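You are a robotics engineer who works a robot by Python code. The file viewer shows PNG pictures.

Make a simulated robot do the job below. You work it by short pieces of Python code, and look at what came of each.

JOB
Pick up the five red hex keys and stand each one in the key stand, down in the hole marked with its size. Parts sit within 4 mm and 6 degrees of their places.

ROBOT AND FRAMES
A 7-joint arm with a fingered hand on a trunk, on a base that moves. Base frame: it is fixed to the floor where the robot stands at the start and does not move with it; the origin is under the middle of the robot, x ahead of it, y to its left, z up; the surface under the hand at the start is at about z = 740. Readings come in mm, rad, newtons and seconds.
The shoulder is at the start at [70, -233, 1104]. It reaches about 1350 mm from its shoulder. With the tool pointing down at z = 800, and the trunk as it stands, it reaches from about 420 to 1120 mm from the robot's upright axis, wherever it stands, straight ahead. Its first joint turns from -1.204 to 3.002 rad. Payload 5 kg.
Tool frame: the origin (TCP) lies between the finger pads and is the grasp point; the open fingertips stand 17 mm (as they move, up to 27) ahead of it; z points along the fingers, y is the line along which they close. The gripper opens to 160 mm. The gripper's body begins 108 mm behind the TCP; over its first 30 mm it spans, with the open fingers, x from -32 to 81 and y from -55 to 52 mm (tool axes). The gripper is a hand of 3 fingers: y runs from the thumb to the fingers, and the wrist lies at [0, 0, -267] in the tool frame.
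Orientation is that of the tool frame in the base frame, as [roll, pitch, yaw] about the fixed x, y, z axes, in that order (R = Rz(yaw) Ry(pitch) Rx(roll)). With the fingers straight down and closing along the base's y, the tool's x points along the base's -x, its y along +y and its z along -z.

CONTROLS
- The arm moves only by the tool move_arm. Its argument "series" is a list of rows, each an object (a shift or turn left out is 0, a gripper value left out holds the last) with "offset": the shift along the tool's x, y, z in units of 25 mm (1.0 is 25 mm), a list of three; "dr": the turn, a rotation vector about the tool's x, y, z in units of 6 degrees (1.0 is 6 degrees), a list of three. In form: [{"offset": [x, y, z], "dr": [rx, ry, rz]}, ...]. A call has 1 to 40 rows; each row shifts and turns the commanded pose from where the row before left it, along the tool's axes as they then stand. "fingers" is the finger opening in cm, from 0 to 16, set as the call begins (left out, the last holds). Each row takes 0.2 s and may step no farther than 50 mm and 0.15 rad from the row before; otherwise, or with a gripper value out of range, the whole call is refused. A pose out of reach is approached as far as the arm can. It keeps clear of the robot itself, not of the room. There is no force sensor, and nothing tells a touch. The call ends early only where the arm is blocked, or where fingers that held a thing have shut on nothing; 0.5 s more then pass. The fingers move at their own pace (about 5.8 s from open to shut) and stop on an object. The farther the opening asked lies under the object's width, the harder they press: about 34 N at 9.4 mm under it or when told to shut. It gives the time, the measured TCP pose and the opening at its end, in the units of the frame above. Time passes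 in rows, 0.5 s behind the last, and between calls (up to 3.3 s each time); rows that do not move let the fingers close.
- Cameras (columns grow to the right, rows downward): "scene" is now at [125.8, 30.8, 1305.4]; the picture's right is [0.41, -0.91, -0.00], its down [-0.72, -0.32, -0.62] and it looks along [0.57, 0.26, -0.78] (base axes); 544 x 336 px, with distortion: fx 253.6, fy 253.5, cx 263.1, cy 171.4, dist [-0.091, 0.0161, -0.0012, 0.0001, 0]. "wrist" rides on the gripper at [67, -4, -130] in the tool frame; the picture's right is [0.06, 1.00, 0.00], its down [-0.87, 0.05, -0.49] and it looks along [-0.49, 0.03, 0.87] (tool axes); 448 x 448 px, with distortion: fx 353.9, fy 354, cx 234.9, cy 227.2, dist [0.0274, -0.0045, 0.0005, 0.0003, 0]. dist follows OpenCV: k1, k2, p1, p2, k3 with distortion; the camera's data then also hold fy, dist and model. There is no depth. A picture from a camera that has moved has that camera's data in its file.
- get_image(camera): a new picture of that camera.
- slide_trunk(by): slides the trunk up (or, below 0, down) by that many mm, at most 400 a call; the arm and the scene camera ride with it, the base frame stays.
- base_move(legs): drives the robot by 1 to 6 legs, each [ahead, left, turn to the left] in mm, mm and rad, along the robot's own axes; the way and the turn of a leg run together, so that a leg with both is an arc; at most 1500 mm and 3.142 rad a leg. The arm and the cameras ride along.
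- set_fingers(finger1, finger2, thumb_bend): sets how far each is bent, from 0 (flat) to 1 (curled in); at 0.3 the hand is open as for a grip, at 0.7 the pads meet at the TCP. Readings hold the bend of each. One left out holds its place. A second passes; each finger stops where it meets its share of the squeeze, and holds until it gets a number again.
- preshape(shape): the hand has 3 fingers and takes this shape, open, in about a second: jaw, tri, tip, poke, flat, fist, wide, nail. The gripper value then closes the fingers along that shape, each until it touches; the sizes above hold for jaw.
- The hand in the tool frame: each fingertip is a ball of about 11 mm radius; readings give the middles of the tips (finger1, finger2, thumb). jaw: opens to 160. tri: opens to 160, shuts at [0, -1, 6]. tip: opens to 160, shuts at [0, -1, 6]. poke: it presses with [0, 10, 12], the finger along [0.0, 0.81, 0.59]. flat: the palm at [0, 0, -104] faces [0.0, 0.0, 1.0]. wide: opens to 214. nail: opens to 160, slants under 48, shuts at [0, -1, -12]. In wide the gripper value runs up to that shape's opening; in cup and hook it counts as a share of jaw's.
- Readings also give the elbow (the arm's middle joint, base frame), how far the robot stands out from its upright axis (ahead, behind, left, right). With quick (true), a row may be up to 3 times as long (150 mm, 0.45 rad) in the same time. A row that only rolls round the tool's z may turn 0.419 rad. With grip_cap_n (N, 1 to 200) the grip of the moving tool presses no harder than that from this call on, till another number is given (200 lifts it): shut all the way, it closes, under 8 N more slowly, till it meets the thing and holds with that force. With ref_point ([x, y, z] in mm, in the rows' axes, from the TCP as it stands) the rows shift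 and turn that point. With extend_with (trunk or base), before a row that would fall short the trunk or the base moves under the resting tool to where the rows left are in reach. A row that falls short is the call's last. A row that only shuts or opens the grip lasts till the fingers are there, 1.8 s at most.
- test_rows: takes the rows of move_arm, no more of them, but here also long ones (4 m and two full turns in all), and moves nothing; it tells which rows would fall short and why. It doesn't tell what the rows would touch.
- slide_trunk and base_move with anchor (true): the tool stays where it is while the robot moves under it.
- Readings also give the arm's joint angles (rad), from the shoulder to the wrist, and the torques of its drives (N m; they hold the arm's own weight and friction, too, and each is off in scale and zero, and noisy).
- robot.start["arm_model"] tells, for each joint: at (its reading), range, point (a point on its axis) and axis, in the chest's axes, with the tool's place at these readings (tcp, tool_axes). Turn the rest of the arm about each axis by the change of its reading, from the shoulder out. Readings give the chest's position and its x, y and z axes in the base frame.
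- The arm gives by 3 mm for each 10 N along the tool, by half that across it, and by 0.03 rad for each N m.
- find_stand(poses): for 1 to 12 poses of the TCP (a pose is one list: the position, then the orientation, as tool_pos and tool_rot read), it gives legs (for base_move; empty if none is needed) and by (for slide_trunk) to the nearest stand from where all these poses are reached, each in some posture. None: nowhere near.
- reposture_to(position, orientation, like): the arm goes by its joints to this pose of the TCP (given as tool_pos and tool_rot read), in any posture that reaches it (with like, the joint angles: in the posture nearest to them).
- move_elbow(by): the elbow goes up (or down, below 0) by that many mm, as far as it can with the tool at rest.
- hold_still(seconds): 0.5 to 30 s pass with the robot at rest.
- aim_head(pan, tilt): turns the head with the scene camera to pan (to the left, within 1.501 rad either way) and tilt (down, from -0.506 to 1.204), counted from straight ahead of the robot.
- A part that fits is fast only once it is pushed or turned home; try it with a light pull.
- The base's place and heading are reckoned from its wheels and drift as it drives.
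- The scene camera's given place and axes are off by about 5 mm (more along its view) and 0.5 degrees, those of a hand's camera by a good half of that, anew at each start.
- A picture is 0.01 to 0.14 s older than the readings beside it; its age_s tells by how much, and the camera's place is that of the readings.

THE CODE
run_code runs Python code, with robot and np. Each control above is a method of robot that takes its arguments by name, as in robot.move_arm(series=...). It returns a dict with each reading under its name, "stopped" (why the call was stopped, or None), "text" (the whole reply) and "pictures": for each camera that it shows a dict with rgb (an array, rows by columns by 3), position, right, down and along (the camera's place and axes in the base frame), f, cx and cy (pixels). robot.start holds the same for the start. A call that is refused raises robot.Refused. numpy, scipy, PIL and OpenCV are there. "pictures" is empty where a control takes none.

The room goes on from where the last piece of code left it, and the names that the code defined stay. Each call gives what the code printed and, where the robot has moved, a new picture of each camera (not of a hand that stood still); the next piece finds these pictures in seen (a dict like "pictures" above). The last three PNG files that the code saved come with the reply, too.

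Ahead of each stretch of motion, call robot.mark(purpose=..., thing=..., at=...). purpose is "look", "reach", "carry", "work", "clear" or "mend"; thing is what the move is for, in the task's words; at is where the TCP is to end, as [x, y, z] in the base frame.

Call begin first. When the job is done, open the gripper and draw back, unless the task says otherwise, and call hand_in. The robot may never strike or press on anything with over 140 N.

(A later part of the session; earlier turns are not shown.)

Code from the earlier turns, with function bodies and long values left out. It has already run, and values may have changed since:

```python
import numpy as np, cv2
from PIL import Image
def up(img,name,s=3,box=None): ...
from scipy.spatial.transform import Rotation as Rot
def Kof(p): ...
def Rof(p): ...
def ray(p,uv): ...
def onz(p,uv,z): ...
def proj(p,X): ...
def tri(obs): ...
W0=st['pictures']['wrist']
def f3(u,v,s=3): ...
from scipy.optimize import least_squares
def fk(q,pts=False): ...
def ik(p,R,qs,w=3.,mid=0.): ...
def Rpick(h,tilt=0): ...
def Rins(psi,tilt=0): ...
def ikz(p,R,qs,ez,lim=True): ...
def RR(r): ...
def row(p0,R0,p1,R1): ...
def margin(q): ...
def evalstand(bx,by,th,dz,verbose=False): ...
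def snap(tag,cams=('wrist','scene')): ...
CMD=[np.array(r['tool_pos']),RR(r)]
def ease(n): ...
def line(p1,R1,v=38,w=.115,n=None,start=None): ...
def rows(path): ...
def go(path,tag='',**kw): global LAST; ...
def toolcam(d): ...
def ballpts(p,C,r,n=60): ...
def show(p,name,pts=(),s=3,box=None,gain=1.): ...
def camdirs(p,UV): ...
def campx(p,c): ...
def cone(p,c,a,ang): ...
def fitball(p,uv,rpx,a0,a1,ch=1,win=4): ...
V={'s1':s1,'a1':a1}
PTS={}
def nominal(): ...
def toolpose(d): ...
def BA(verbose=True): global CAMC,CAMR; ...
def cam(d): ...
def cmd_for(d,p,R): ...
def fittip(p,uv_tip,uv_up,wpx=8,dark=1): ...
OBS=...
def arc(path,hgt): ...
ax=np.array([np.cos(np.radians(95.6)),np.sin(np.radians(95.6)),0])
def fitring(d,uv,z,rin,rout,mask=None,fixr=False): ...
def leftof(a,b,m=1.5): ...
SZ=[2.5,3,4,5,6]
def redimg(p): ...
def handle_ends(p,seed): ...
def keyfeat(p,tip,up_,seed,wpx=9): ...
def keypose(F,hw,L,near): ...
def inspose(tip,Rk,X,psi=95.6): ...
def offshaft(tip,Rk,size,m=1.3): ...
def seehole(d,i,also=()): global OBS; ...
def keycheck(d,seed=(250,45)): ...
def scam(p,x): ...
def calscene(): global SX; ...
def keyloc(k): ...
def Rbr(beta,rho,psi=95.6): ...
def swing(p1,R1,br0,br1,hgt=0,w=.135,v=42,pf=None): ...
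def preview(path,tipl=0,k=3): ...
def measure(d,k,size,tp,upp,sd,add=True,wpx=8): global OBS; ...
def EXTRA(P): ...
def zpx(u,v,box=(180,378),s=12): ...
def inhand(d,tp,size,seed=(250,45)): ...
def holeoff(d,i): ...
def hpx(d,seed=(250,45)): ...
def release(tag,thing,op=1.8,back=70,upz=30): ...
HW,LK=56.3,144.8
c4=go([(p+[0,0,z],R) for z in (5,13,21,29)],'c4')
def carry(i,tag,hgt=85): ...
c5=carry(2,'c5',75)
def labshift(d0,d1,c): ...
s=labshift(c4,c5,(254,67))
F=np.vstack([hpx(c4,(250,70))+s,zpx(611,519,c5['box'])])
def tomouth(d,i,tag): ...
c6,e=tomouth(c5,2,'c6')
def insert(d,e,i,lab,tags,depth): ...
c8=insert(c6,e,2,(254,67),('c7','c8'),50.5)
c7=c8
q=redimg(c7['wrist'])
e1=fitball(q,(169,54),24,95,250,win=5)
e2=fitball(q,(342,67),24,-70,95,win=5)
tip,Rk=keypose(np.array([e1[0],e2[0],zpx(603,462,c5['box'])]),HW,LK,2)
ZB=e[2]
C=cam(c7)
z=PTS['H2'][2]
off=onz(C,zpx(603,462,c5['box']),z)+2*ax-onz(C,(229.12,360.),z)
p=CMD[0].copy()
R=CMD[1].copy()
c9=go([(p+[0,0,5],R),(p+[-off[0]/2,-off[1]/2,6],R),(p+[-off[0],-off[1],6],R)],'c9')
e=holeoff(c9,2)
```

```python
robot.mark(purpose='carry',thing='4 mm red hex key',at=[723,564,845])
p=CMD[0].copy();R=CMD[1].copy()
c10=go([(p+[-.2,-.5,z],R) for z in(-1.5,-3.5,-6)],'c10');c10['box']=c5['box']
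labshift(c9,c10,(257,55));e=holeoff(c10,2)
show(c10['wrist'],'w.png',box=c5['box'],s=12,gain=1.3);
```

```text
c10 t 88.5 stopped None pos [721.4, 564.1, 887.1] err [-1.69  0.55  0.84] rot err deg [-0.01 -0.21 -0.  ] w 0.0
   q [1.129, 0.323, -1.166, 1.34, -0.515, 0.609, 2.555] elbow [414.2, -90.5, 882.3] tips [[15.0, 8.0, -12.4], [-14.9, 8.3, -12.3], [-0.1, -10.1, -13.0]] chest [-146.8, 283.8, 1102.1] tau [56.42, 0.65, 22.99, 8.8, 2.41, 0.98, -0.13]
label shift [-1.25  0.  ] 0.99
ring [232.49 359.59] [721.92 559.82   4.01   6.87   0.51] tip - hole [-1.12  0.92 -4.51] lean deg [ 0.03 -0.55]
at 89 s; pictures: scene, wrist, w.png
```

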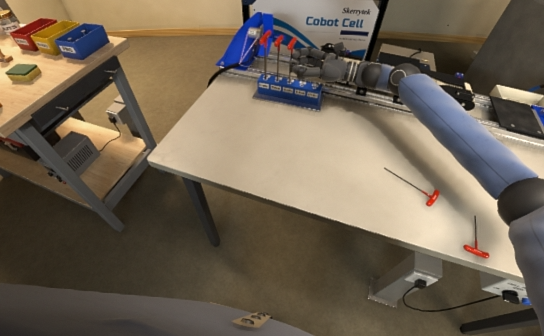

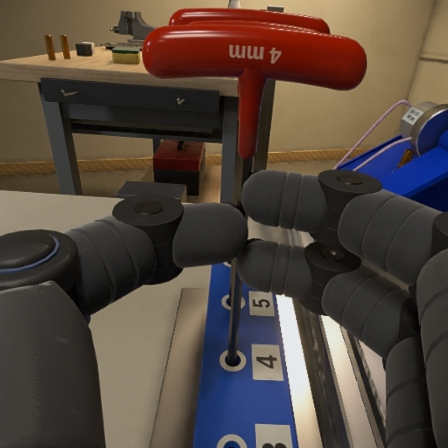

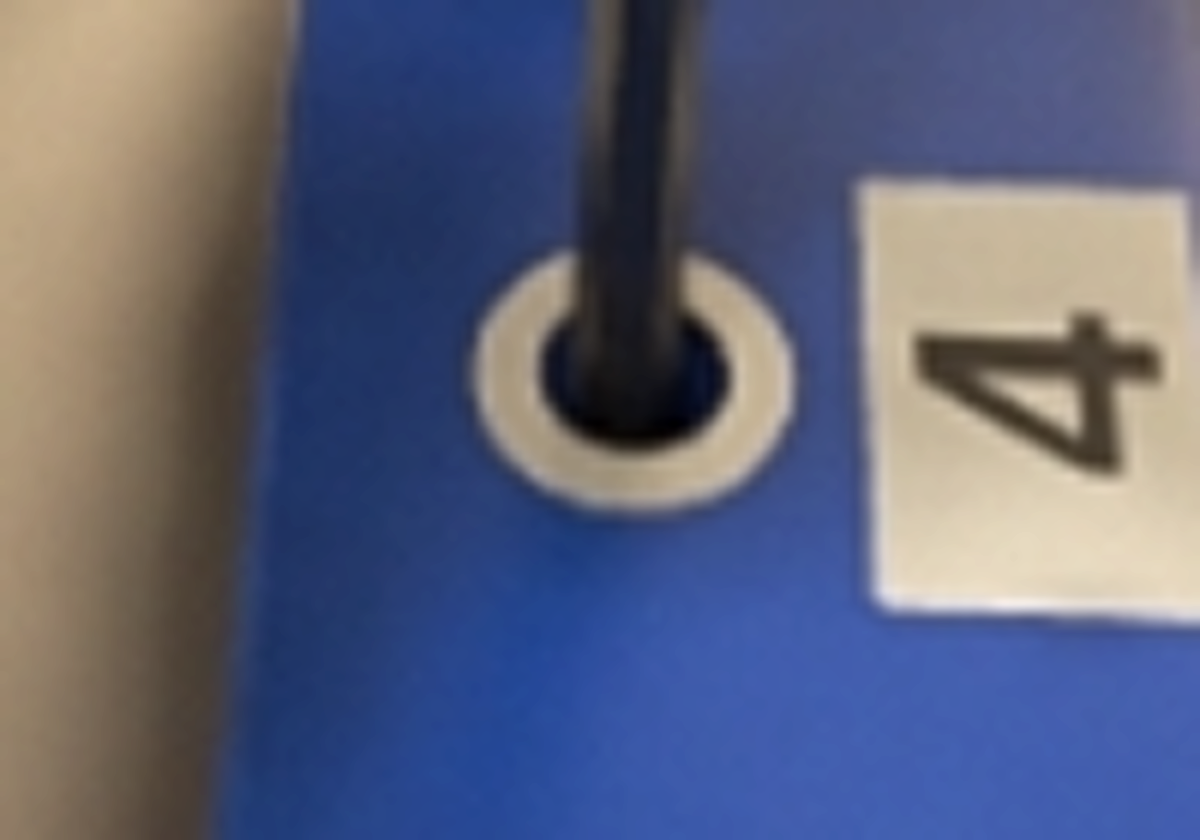

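```python
c11=go(line(CMD[0]+[.7,.5,-43.5],CMD[1],n=8),'c11')
labshift(c9,c11,(257,55));t,R=toolpose(c11);print(t+R@tip-PTS['H2'])
show(c11['wrist'],'w.png',gain=1.3);show(c11['scene'],'s.png',box=(245,20,425,130),s=7);
```

```text
c11 t 90.5 stopped None pos [724.1, 565.0, 846.3] err [0.31 0.95 3.54] rot err deg [ 0.   -0.18  0.11] w 0.0
   q [1.107, 0.316, -1.201, 1.3, -0.49, 0.641, 2.519] elbow [414.3, -87.6, 873.5] tips [[15.0, 8.0, -12.4], [-14.9, 8.3, -12.3], [-0.1, -10.1, -13.0]] chest [-146.9, 283.8, 1102.3] tau [55.94, -0.97, 22.3, 8.59, 2.55, 0.64, -0.19]
label shift [0.75 0.25] 0.99
[  0.86   1.47 -45.65]
at 91 s; pictures: scene, wrist, w.png, s.png
```

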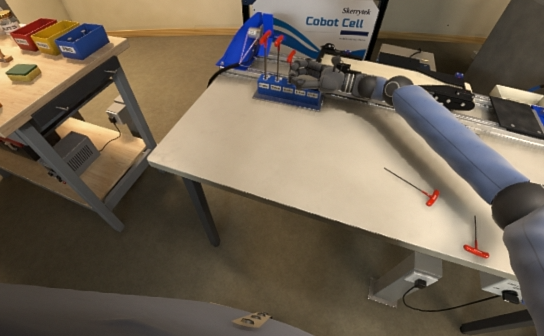

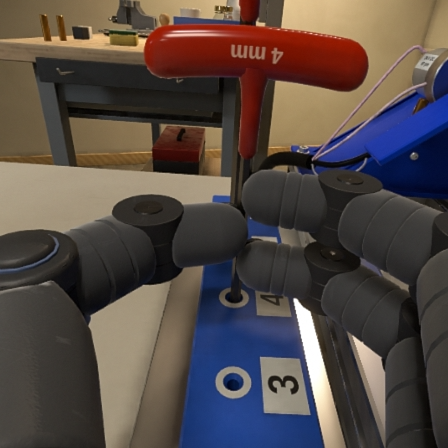

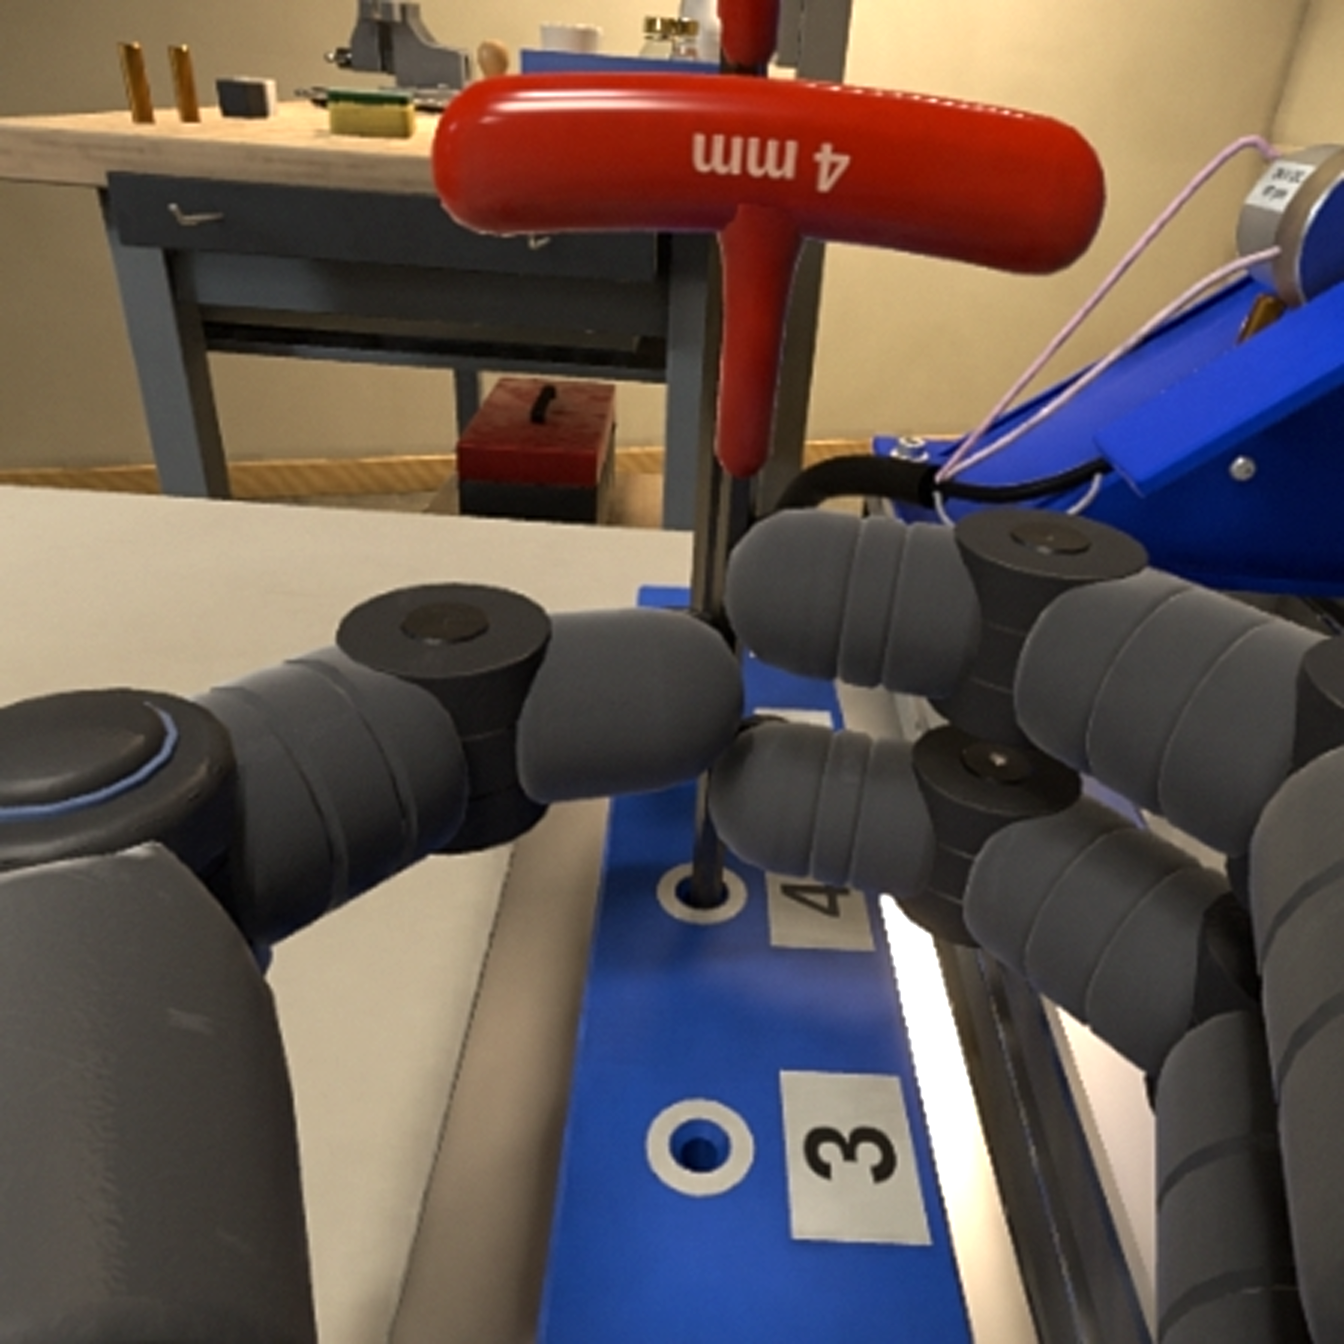

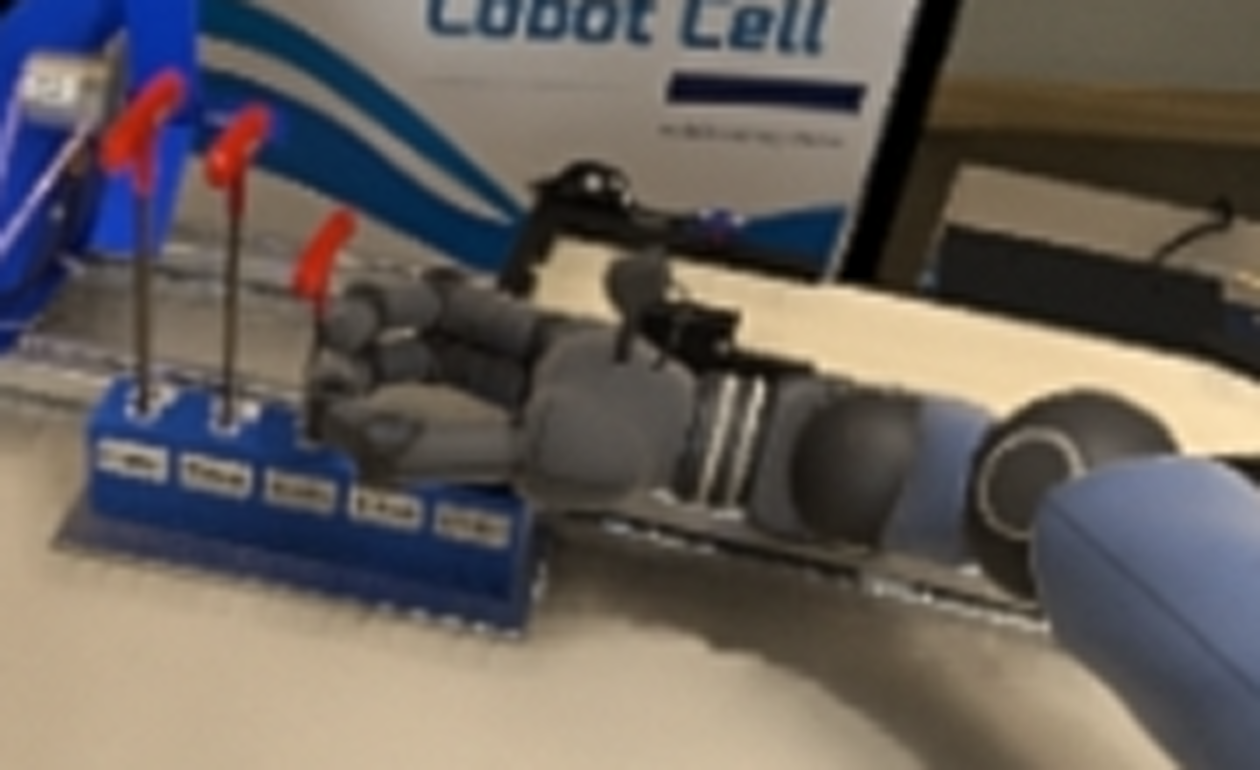

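```python
c12=release('c12','4 mm red hex key',op=1.6)
for d,js in((c11,(1,)),(c12,(1,0))):
    V[d['tag']]=d
    for j in js:
        c,x=fitring(d,proj(cam(d),PTS['H%d'%j]),806,SZ[j]/2+2.1,SZ[j]/2+4.9);print(j,c,x);OBS.append((d['tag'],'H%d'%j,c,.15))
BA('H')
C=cam(c12);show(c12['wrist'],'w.png',[proj(C,PTS['H2']+[0,0,144.8-53]+np.cross(ax,[0,0,1])*s) for s in(-28,28)],gain=1.2)
H,Tp,u,h=keyloc('B')
```

```text
c12 t 93.2 stopped None pos [729.3, 496.3, 874.6] err [-1.32  1.92  1.84] rot err deg [ 0.05 -0.23 -0.06] w 15.9
   q [1.124, 0.414, -1.176, 1.361, -0.513, 0.681, 2.55] elbow [401.3, -139.5, 886.0] tips [[15.3, 18.5, -12.7], [-15.2, 18.9, -12.1], [0.1, -19.0, -13.8]] chest [-146.9, 283.4, 1102.4] tau [54.91, 3.25, 23.12, 7.98, 2.33, 0.84, -0.36]
1 [232.83 381.3 ] [726.76 517.47   3.6    6.37   0.53  23.11 141.35  46.45]
1 [232.25 307.83] [727.16 517.38   3.49   6.33   0.56  19.78 155.6   55.75]
0 [231.39 376.01] [731.4  473.39   3.25   6.06   0.55  30.82 174.14  54.86]
cam [ 1.82 -3.25  0.29  1.99 -2.24  2.66] sd [0.29 0.36 0.31 1.71 1.44 1.47] chi2 37.7 dof 96
H0 [731.05 472.6  806.66] [0.39 0.4  0.6 ]
H1 [726.74 516.42 806.64] [0.33 0.41 0.57]
H2 [722.42 560.24 806.63] [0.28 0.45 0.56]
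H3 [718.1  604.05 806.61] [0.26 0.51 0.55]
H4 [713.78 647.87 806.59] [0.26 0.58 0.57]
big res [] fing [ 0.27 -0.43 -0.32 -0.05  0.04  0.07  0.34 -0.4  -0.94 -0.18 -0.34 -0.49  0.74  0.12  0.87  0.19]
B [473.46  50.74 746.  ] [529.7  186.98 741.  ] 147.5 67.6
at 93 s; pictures: scene, wrist, w.png
```

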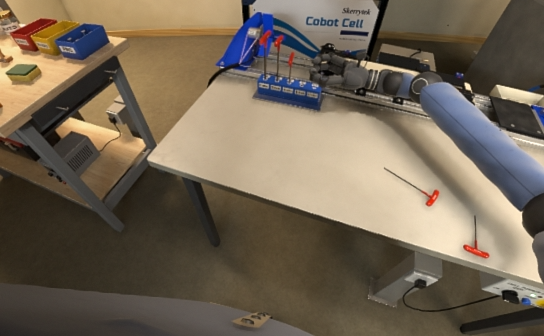

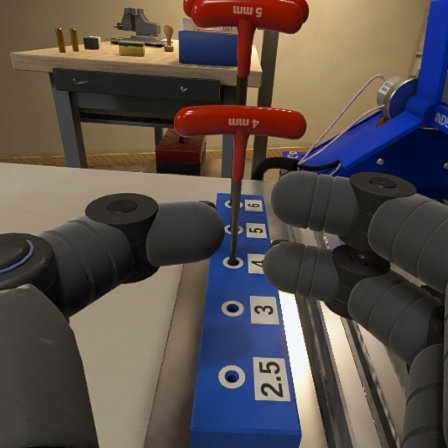

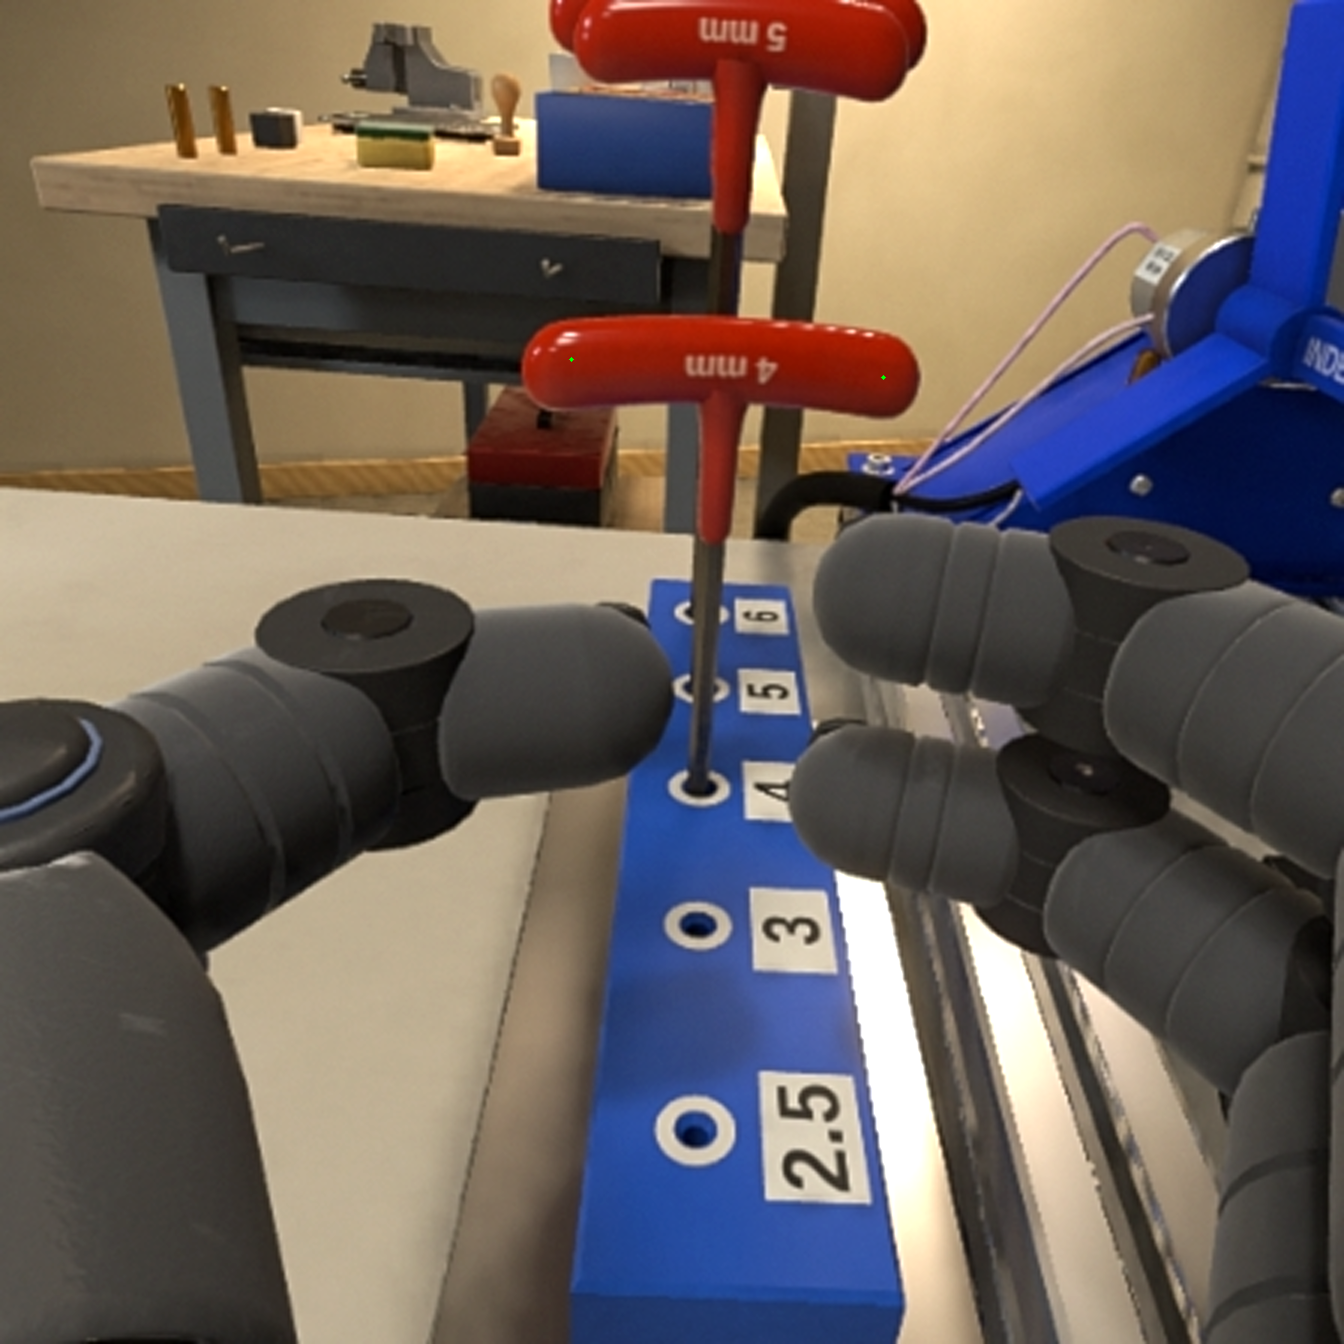

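```python
G=H+u*55
path=swing([G[0],G[1],815],Rpick(h),(90,180),(0,95.6-h),hgt=50);preview(path)
tr=robot.test_rows(series=rows(path+[(np.array([G[0],G[1],738]),Rpick(h))]))['text'];print(tr)
if tr.startswith('every'):
    robot.mark(purpose='reach',thing='3 mm red hex key',at=[float(G[0]),float(G[1]),739])
    b1=go(path,'b1');C=cam(b1);show(b1['wrist'],'w.png',[proj(C,[H,Tp])],gain=1.3)
```

```text
[727. 489. 874.] tip [728. 485. 874.] cam [737. 361. 962.] [ 1.13  0.43 -1.19  1.36 -0.52  0.69  2.52] 0.0 el [ 402. -146.  895.] wr [753. 223. 881.]
[700. 443. 885.] tip [700. 439. 886.] cam [682. 330. 990.] [ 1.25  0.54 -1.3   1.5  -0.56  0.61  2.29] 0.0 el [ 397. -205.  959.] wr [725. 183. 940.]
[669. 392. 894.] tip [669. 388. 896.] cam [ 624.  294. 1006.] [ 1.41  0.64 -1.42  1.63 -0.64  0.55  2.01] 0.0 el [ 387. -251. 1034.] wr [ 692.  148. 1001.]
[638. 341. 897.] tip [639. 337. 900.] cam [ 573.  253. 1008.] [ 1.56  0.71 -1.54  1.73 -0.75  0.51  1.7 ] 0.0 el [ 372. -281. 1102.] wr [ 659.  124. 1051.]
[607. 289. 893.] tip [608. 287. 895.] cam [532. 205. 998.] [ 1.7   0.74 -1.65  1.82 -0.87  0.47  1.37] 0.0 el [ 356. -297. 1161.] wr [ 625.  108. 1087.]
[577. 238. 879.] tip [577. 236. 883.] cam [501. 151. 984.] [ 1.83  0.75 -1.75  1.9  -0.99  0.42  1.04] 0.0 el [ 342. -303. 1208.] wr [ 590.  100. 1107.]
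[546. 187. 859.] tip [546. 186. 863.] cam [480.  98. 968.] [ 1.92  0.75 -1.85  1.98 -1.11  0.35  0.71] 0.0 el [ 334. -301. 1244.] wr [ 554.   98. 1110.]
[515. 136. 834.] tip [515. 135. 837.] cam [467.  50. 954.] [ 1.98  0.73 -1.94  2.06 -1.22  0.27  0.39] 0.0 el [ 332. -292. 1270.] wr [ 519.   99. 1098.]
[494. 102. 815.] tip [494. 102. 819.] cam [462.  23. 945.] [ 2.01  0.7  -2.    2.11 -1.29  0.21  0.2 ] 0.0 el [ 335. -282. 1282.] wr [ 495.  102. 1082.]
every row is in reach
fingertips at the last pose, as now bent (base frame): [[471.0, 96.0, 751.0], [482.0, 124.0, 752.0], [512.0, 95.0, 752.0]]
b1 t 98.6 stopped None pos [494.3, 103.2, 815.9] err [-0.14  1.65  0.9 ] rot err deg [0.15 0.22 0.19] w 15.9
   q [2.025, 0.693, -2.002, 2.124, -1.281, 0.225, 0.211] elbow [331.8, -277.6, 1288.1] tips [[15.3, 18.5, -12.7], [-15.2, 18.9, -12.1], [0.1, -19.0, -13.8]] chest [-147.2, 281.5, 1103.3] tau [41.93, -7.62, 19.53, -0.45, 0.43, -0.41, -0.24]
at 99 s; pictures: scene, wrist, w.png
```

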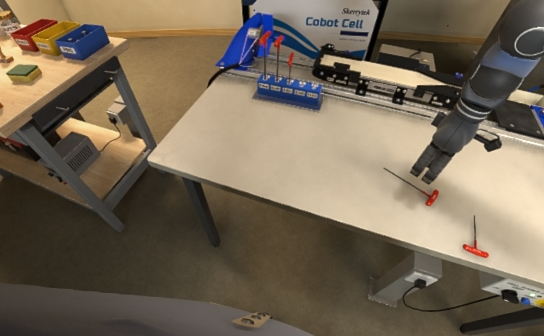

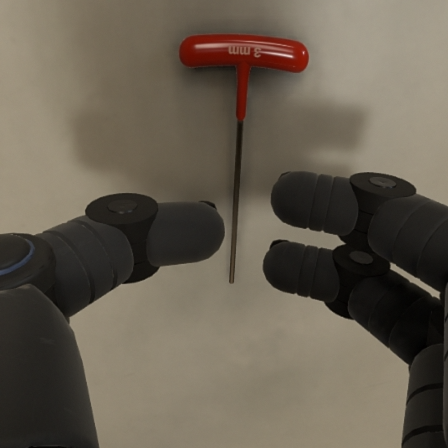

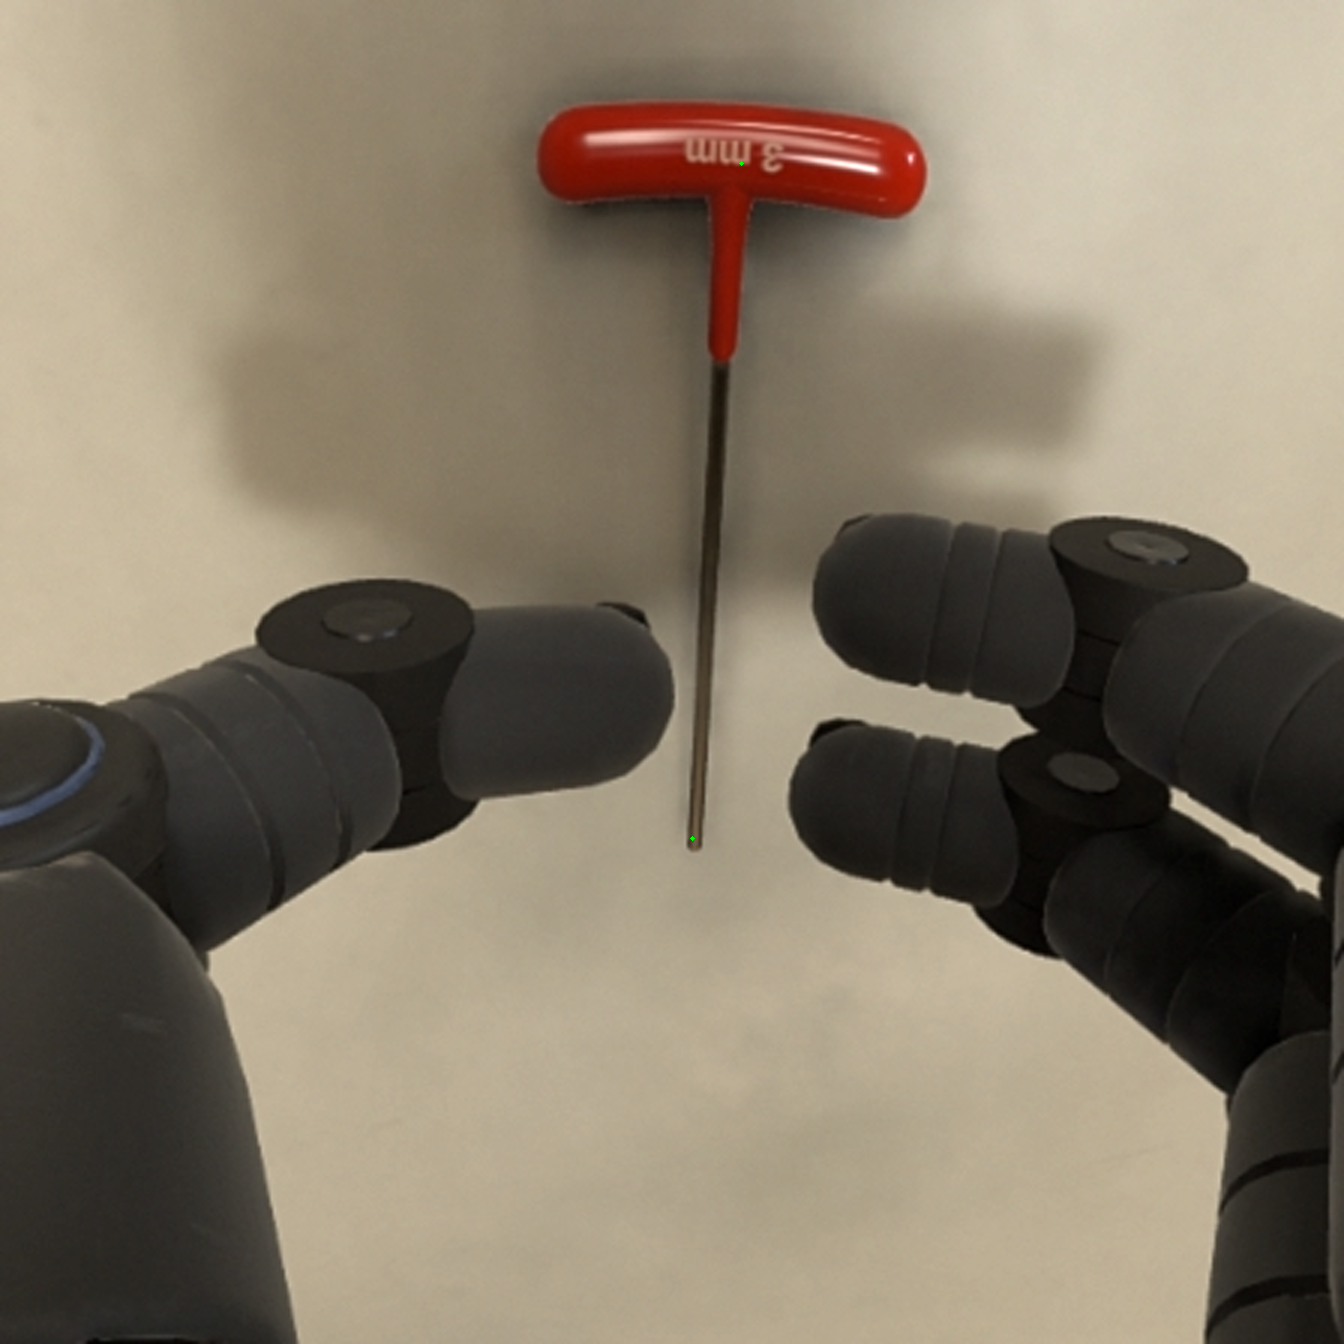

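```python
H,Tp,u,h=measure(b1,'B',3,f3(694,851),f3(720,370),(245,53),wpx=5)
G=H+54.5*u+Rpick(h)[:,1]*.6
p,R=cmd_for(b1,[G[0],G[1],738.6],Rpick(h));print(p);p[2]=np.clip(p[2],737.4,738.)
b2=go(line(p+[0,0,4],R,n=5)+[(p,R)],'b2')
C=cam(b2);H,Tp,u,h=measure(b2,'B',3,proj(C,Tp),proj(C,H+40*u),proj(C,H),wpx=7)
BA('B');t,R=b2['pose'];print(t)
for n in('B1','B2','Bt'):print(n,R.T@(PTS[n]-t))
show(b2['wrist'],'w.png',[b2['F']],gain=1.5);
```

```text
b1 [193.51  52.22 293.8   57.56 230.91 283.43] hw 50.94 L 150.11 H [474.98  50.62 746.  ] T [530.38 190.07 742.  ] h 68.34 r 7.23
[494.81 100.19 737.24]
b2 t 100.0 stopped None pos [494.2, 101.2, 738.1] err [-0.61  1.01  0.7 ] rot err deg [-0.13  0.33  0.09] w 15.9
   q [1.93, 0.677, -2.063, 2.112, -1.215, 0.103, 0.199] elbow [358.4, -270.9, 1251.4] tips [[15.3, 18.5, -12.7], [-15.2, 18.9, -12.1], [0.1, -19.0, -13.8]] chest [-147.0, 281.7, 1103.1] tau [42.44, -4.35, 18.51, 1.36, 0.44, -0.03, -0.1]
b2 [173.38  72.56 331.38  82.05 229.62 377.89] hw 50.5 L 149.64 H [475.66  50.63 746.  ] T [530.98 189.62 742.  ] h 68.3 r 7.28
cam [ 1.85 -3.17  0.32  2.26 -2.38  2.66] sd [0.29 0.35 0.31 1.68 1.42 1.47] chi2 38.8 dof 100
B1 [499.3   41.38 743.36] [0.6  0.43 2.67]
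B2 [451.33  60.38 743.36] [0.6  0.6  2.67]
Bt [531.1  191.   740.85] [0.79 1.89 1.95]
big res [] fing [ 0.27 -0.45 -0.32 -0.03  0.03  0.09  0.36 -0.43 -0.94 -0.16 -0.35 -0.51  0.73  0.13  0.86  0.2 ]
[494.7  101.37 738.2 ]
B1 [ 54.01 -26.57  -4.89]
B2 [54.19 25.03 -4.97]
Bt [-96.73  -0.49  -3.07]
at 100 s; pictures: scene, wrist, w.png
```

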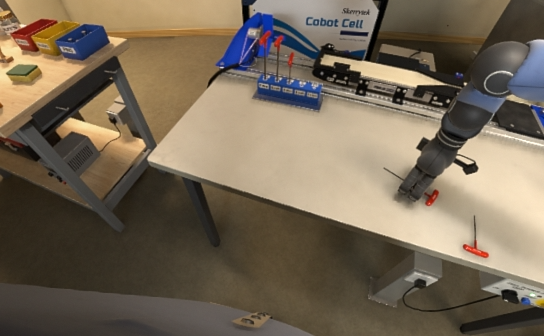

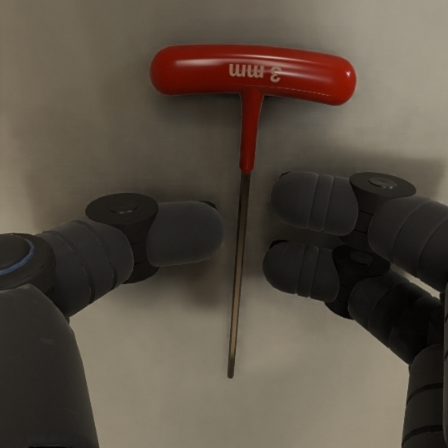

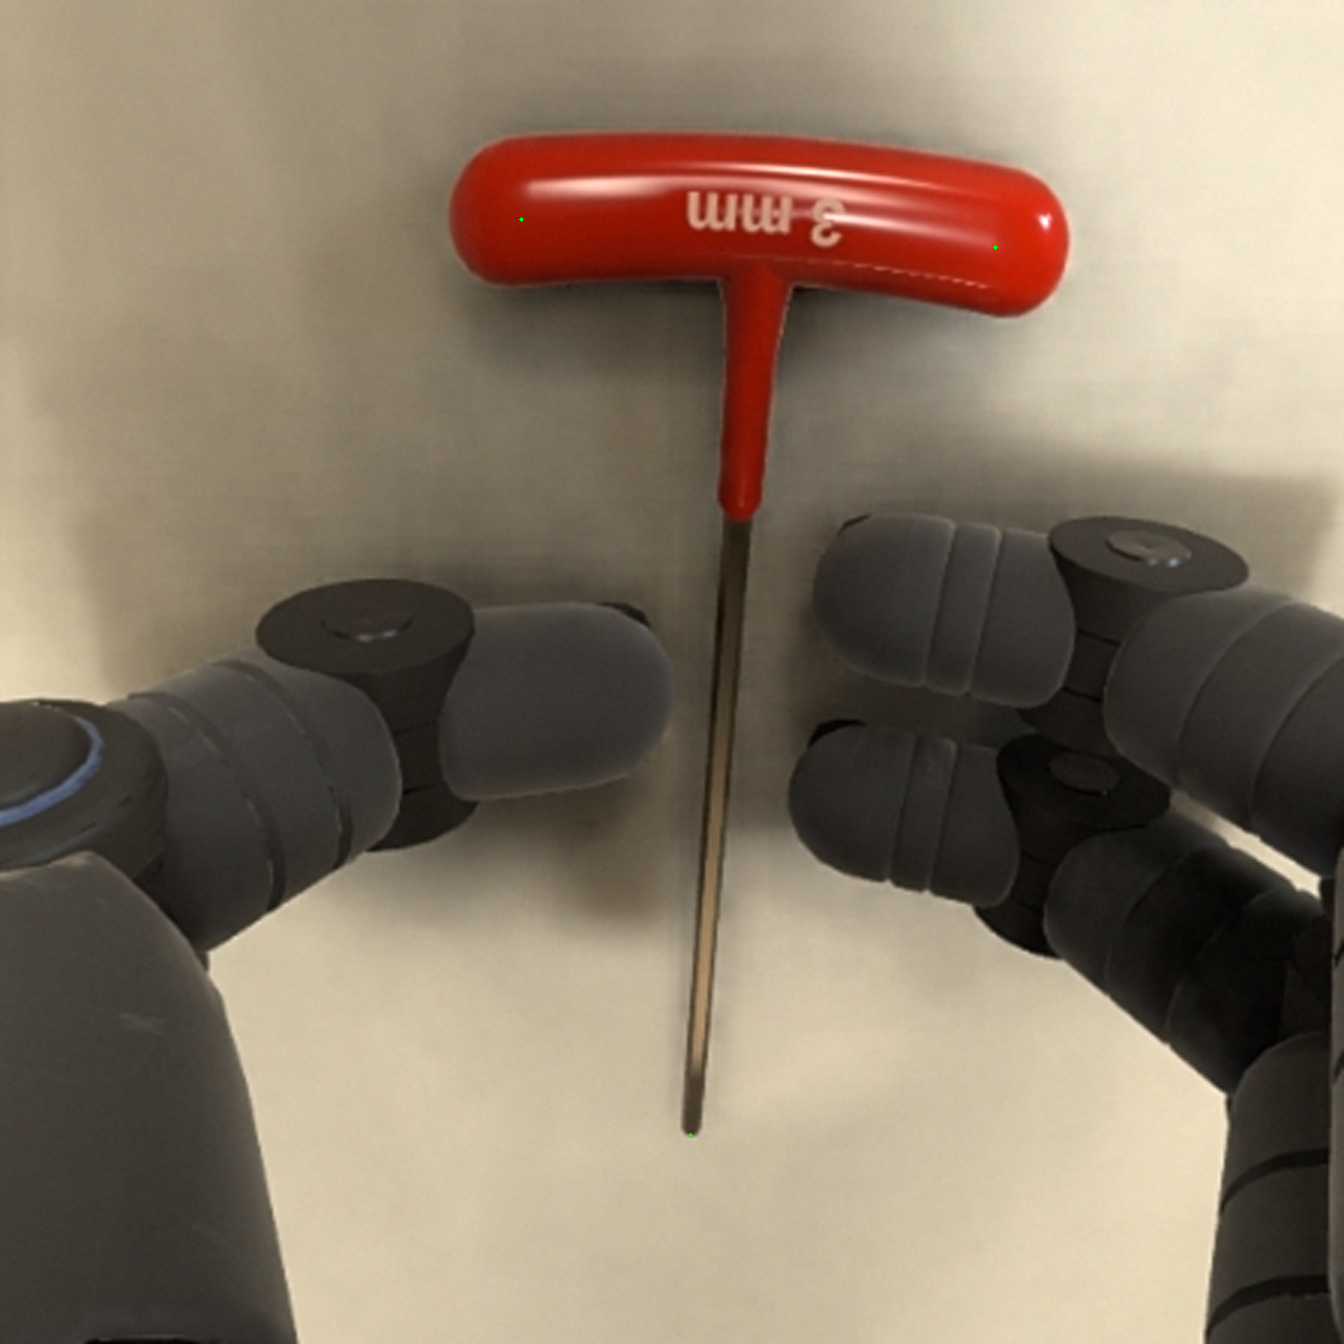

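```python
HW,LK=50.8,150.3
p=CMD[0]+[0,0,-.7];R=CMD[1].copy()
b3=go([(p,R)]*6,'b3',fingers=0,grip_cap_n=8)
if b3['r']['grip_width']<2:
    robot.mark(purpose='carry',thing='3 mm red hex key',at=[727,520,850])
    b4=go([(p+[0,0,z],R) for z in (5,13,21,29)],'b4')
    Image.fromarray(np.hstack([show(x['wrist'],None,gain=1.6,box=(110,0,410,448),s=3) for x in(b3,b4)])).save('w.png')
    for d in(b2,b3,b4): tip,Rk=keypose(keyfeat(d['wrist'],b2['F'][2],(244,175),(250,70),9)[0],HW,LK,1.5)
```

```text
b3 t 102.3 stopped None pos [493.8, 101.2, 738.0] err [-1.01  1.01  1.3 ] rot err deg [-0.02  0.29  0.09] w 0.2
   q [1.93, 0.677, -2.063, 2.114, -1.215, 0.099, 0.199] elbow [354.6, -273.1, 1247.3] tips [[14.6, 8.5, -12.3], [-14.5, 7.6, -12.0], [-0.1, -10.1, -14.2]] chest [-147.3, 281.7, 1103.1] tau [42.27, -5.19, 19.5, 0.22, 0.32, -0.44, -0.48]
b4 t 103.6 stopped None pos [492.8, 101.9, 766.2] err [-2.01  1.71  0.5 ] rot err deg [-0.02  0.29  0.09] w 0.2
   q [1.963, 0.686, -2.039, 2.122, -1.241, 0.141, 0.204] elbow [346.2, -273.5, 1266.2] tips [[14.7, 7.1, -11.9], [-15.2, 6.5, -13.1], [-0.5, -10.7, -14.0]] chest [-147.1, 281.6, 1103.1] tau [41.89, -7.22, 19.98, 0.42, 0.41, -0.15, -0.3]
tip [-95.9   -0.56  -2.17] rot deg [ 0.53  1.81 -0.11] handle [54.32 -0.82 -6.91] at x=0 [ 0.   -0.72 -5.2 ] res 0.03
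tip [-96.17   0.66  -2.5 ] rot deg [-0.18  1.86 -0.99] handle [54.03 -1.95 -7.36] at x=0 [ 0.   -1.01 -5.61] res 0.01
tip [-95.93   0.24  -4.3 ] rot deg [18.33  0.07 -0.75] handle [54.35 -1.67 -4.8 ] at x=0 [ 0.   -0.98 -4.62] res 0.96
at 104 s; pictures: scene, wrist, w.png
```

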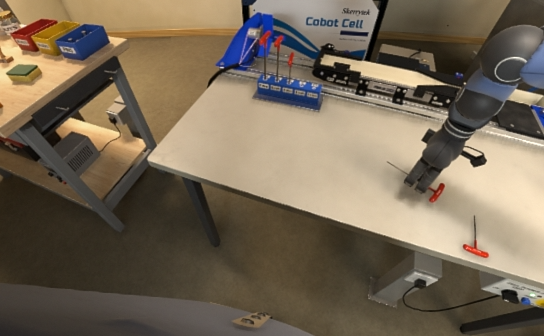

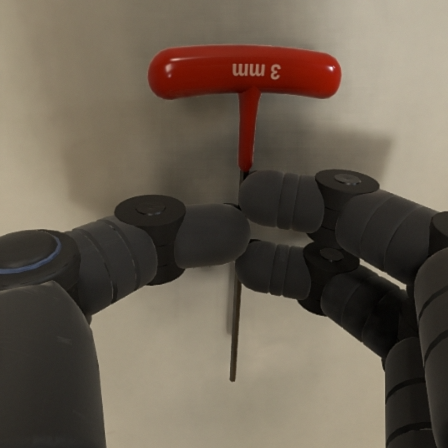

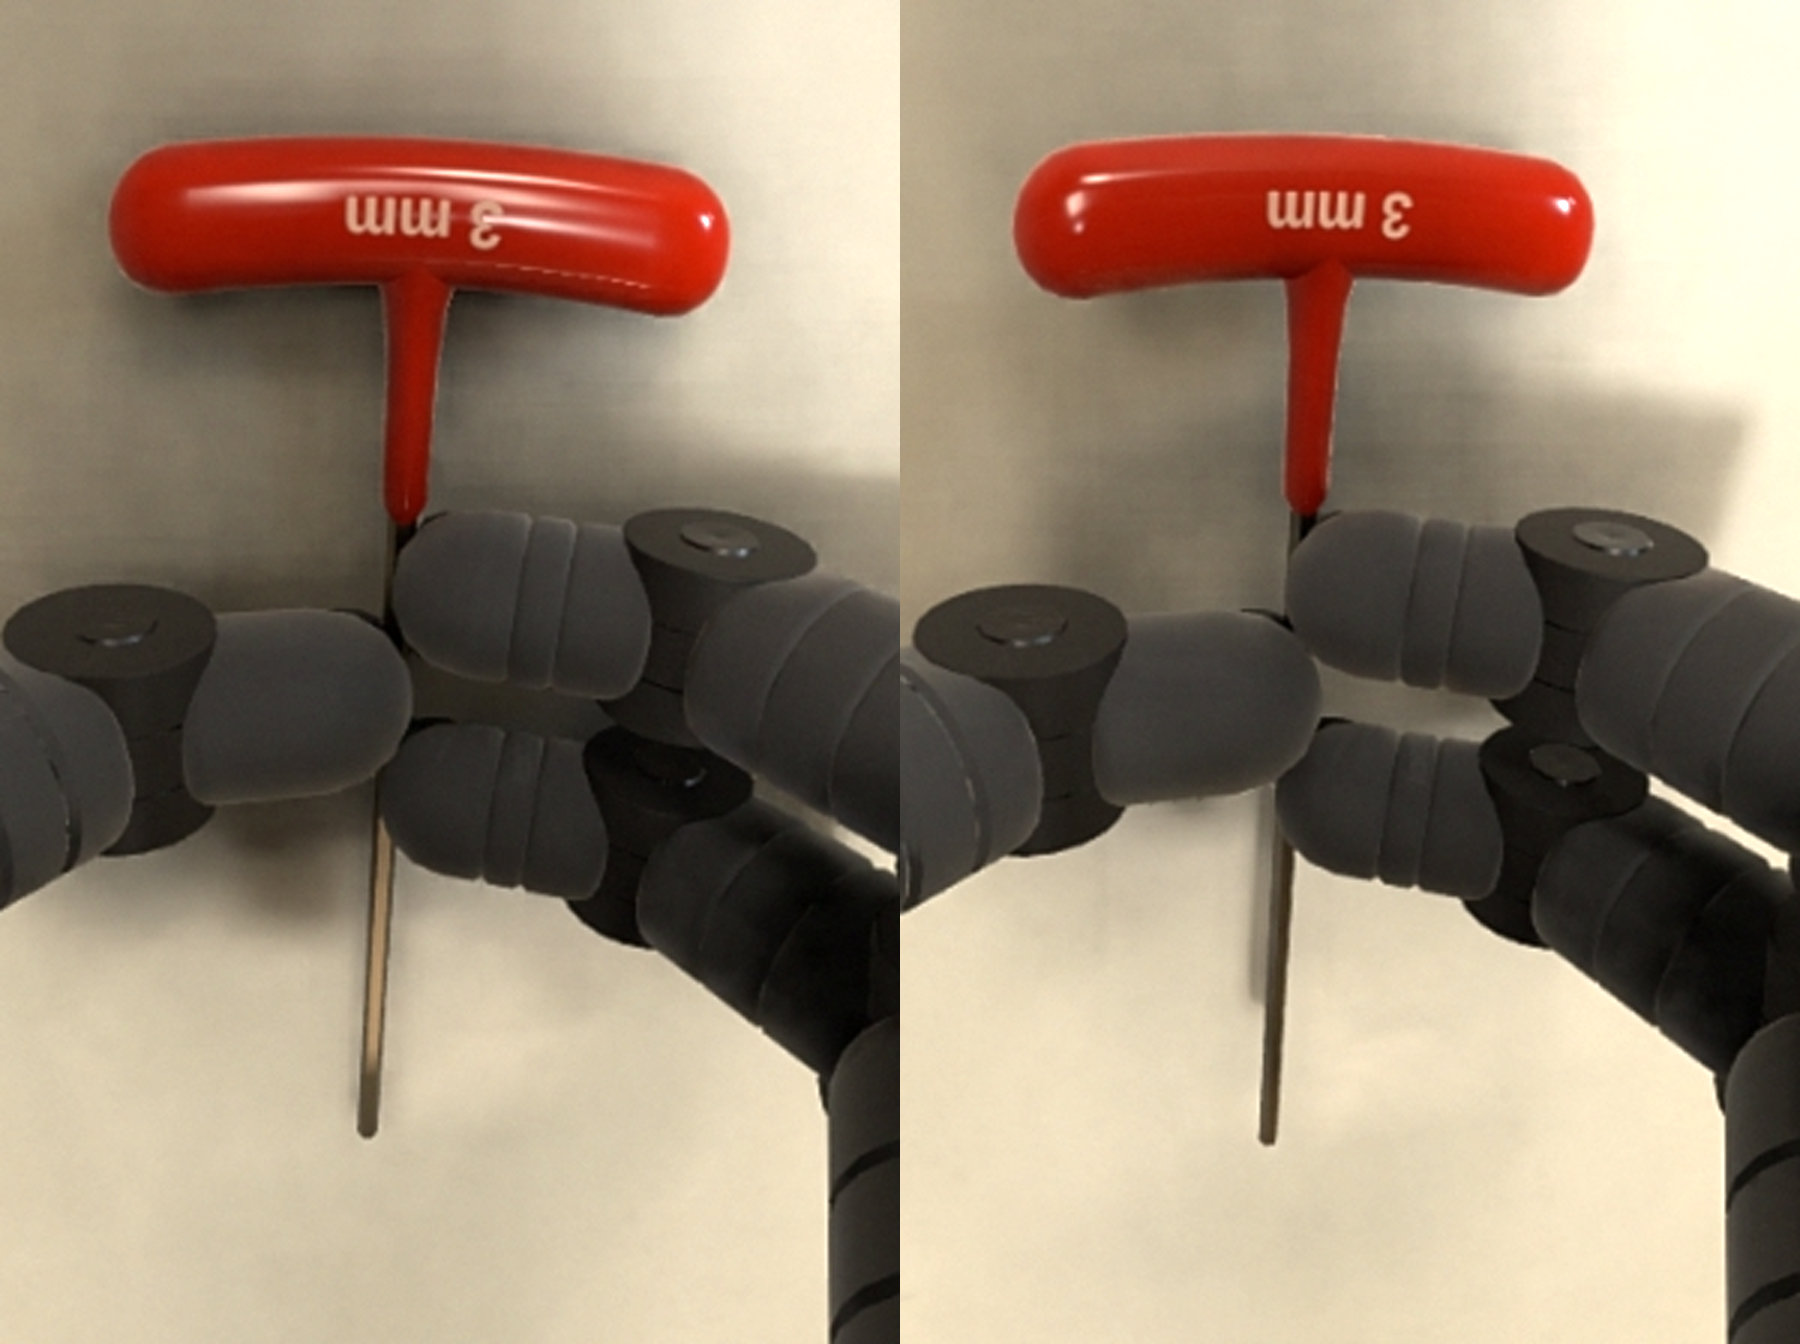

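```python
def keypose(F,hw,L,near):
    def f(x):
        Ra=Rot.from_rotvec([0,x[4],x[5]]);c,s=np.cos(x[3]),np.sin(x[3])
        X=x[:3]+Ra.apply([[L,-hw/2*c,-hw/2*s],[L,hw/2*c,hw/2*s],[0,0,-near]]);return np.r_[(campx(W0,(X-CAMC)@CAMR)-F).ravel(),x[3]*.3]
    o=least_squares(f,[58-L,0,-4,0,0,0]);Rk=Rot.from_rotvec([0,*o.x[4:]]).as_matrix()
    global ROLL;ROLL=np.degrees(o.x[3])
    print('tip',o.x[:3],'rot deg',np.degrees(o.x[3:]),'handle',o.x[:3]+Rk[:,0]*L,'at x=0',o.x[:3]-Rk[:,0]*o.x[0]/Rk[0,0]);return o.x[:3],Rk
keypose(keyfeat(b4['wrist'],(232,381),(240,290),(250,70),6)[0],HW,LK,1.6)
Fb=keyfeat(seen['wrist'],(232,381),(240,290),(250,70),6)[0];tip,Rk=keypose(Fb,HW,LK,1.6)
def carry(i,tag,psi,hgt=85):
    a=np.array([np.cos(np.radians(psi)),np.sin(np.radians(psi)),0])
    p1,R1=inspose(tip,Rk,PTS['H%d'%i]+[0,0,13]-1*a,psi);p3,_=inspose(tip,Rk,PTS['H%d'%i]-[0,0,min(54,-tip[0]-33)],psi)
    path=swing(p1,R1,(0,95.6-h),(90,180),hgt=hgt);preview(path,-tip[0],2)
    T=np.array([p+R@tip for p,R in path]);print('lowest tip near stand',T[T[:,1]>410,2].min(),'max x',T[:,0].max())
    tr=robot.test_rows(series=rows(path+[(p3,R1)]))['text'];print(tr)
    if tr.startswith('every') and T[T[:,1]>410,2].min()>815 and T[:,0].max()<805:
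        d=go(path,tag);c=campx(W0,(tip-CAMC)@CAMR);d['box']=(180,int(c[1])-30,280,int(c[1])+40);print(d['box'])
        show(d['wrist'],'w.png',[proj(cam(d),PTS['H%d'%i])],box=d['box'],s=12,gain=1.3);return d
PSI=95.6-ROLL;print(PSI)
b5=carry(1,'b5',PSI,70)
```

```text
tip [-95.99   0.7   -4.06] rot deg [17.7   0.07 -0.92] handle [54.29 -1.7  -4.25] at x=0 [ 0.   -0.83 -4.18]
tip [-96.     0.69  -4.11] rot deg [17.87  0.06 -0.9 ] handle [54.29 -1.68 -4.25] at x=0 [ 0.   -0.82 -4.2 ]
77.7255347125389
[498. 106. 771.] tip [537. 193. 776.] cam [464.  26. 899.] [ 1.96  0.7  -2.03  2.1  -1.23  0.15  0.21] 0.0 el [ 346. -280. 1259.] wr [ 498.  100. 1037.]
[513. 134. 795.] tip [568. 212. 808.] cam [470.  46. 916.] [ 1.94  0.72 -1.98  2.05 -1.18  0.24  0.35] 0.0 el [ 340. -290. 1253.] wr [ 521.   98. 1059.]
[532. 167. 823.] tip [602. 231. 842.] cam [478.  74. 935.] [ 1.91  0.75 -1.9   2.   -1.12  0.33  0.54] 0.0 el [ 336. -300. 1241.] wr [ 547.   93. 1079.]
[551. 201. 850.] tip [633. 246. 868.] cam [487. 104. 954.] [ 1.87  0.77 -1.83  1.95 -1.04  0.4   0.73] 0.0 el [ 334. -308. 1222.] wr [ 570.   88. 1091.]
[570. 234. 873.] tip [661. 261. 887.] cam [499. 137. 971.] [ 1.81  0.78 -1.76  1.9  -0.96  0.45  0.95] 0.0 el [ 335. -314. 1197.] wr [ 590.   86. 1093.]
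[588. 268. 892.] tip [684. 276. 896.] cam [513. 170. 986.] [ 1.73  0.79 -1.68  1.87 -0.86  0.48  1.17] 0.0 el [ 338. -318. 1167.] wr [ 607.   87. 1087.]
[607. 301. 908.] tip [702. 294. 897.] cam [ 529.  203. 1000.] [ 1.64  0.79 -1.59  1.84 -0.75  0.48  1.4 ] 0.0 el [ 342. -317. 1131.] wr [ 620.   93. 1074.]
[626. 335. 918.] tip [716. 316. 891.] cam [ 548.  236. 1010.] [ 1.54  0.77 -1.51  1.82 -0.64  0.45  1.62] 0.0 el [ 348. -311. 1092.] wr [ 630.  105. 1053.]
[644. 368. 925.] tip [725. 343. 879.] cam [ 570.  268. 1018.] [ 1.43  0.75 -1.44  1.8  -0.55  0.41  1.84] 0.0 el [ 355. -299. 1050.] wr [ 638.  123. 1029.]
[663. 402. 928.] tip [730. 374. 864.] cam [ 595.  298. 1021.] [ 1.34  0.7  -1.37  1.77 -0.46  0.37  2.05] 0.0 el [ 362. -280. 1007.] wr [ 644.  147. 1002.]
[682. 436. 927.] tip [731. 411. 848.] cam [ 622.  327. 1021.] [ 1.25  0.65 -1.3   1.74 -0.39  0.32  2.25] 0.0 el [ 369. -255.  965.] wr [650. 175. 975.]
[700. 469. 923.] tip [730. 451. 834.] cam [ 652.  354. 1016.] [ 1.17  0.58 -1.24  1.69 -0.34  0.27  2.43] 0.0 el [ 375. -223.  924.] wr [657. 207. 949.]
[719. 503. 918.] tip [727. 494. 823.] cam [ 685.  379. 1007.] [ 1.1   0.51 -1.19  1.64 -0.31  0.24  2.62] 0.0 el [ 379. -186.  887.] wr [666. 241. 926.]
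[728. 519. 916.] tip [726. 516. 820.] cam [ 702.  392. 1001.] [ 1.07  0.46 -1.16  1.61 -0.3   0.24  2.71] 0.0 el [ 381. -166.  871.] wr [672. 259. 916.]
lowest tip near stand 819.6560542022394 max x 731.643239256509
every row is in reach
fingertips at the last pose, as now bent (base frame): [[732.0, 508.0, 866.0], [732.0, 508.0, 836.0], [715.0, 510.0, 851.0]]
b5 t 109.4 stopped None pos [725.8, 519.8, 915.9] err [-2.46  0.43  0.25] rot err deg [0.19 0.07 0.34] w 0.2
   q [1.082, 0.469, -1.178, 1.623, -0.284, 0.227, 2.719] elbow [384.8, -171.1, 873.8] tips [[14.7, 7.1, -11.9], [-15.2, 6.5, -13.1], [0.2, -9.5, -13.3]] chest [-146.4, 282.4, 1104.1] tau [50.13, 5.51, 22.78, 7.76, 2.75, 0.62, -0.25]
(180, 348, 280, 418)
at 109 s; pictures: scene, wrist, w.png
```

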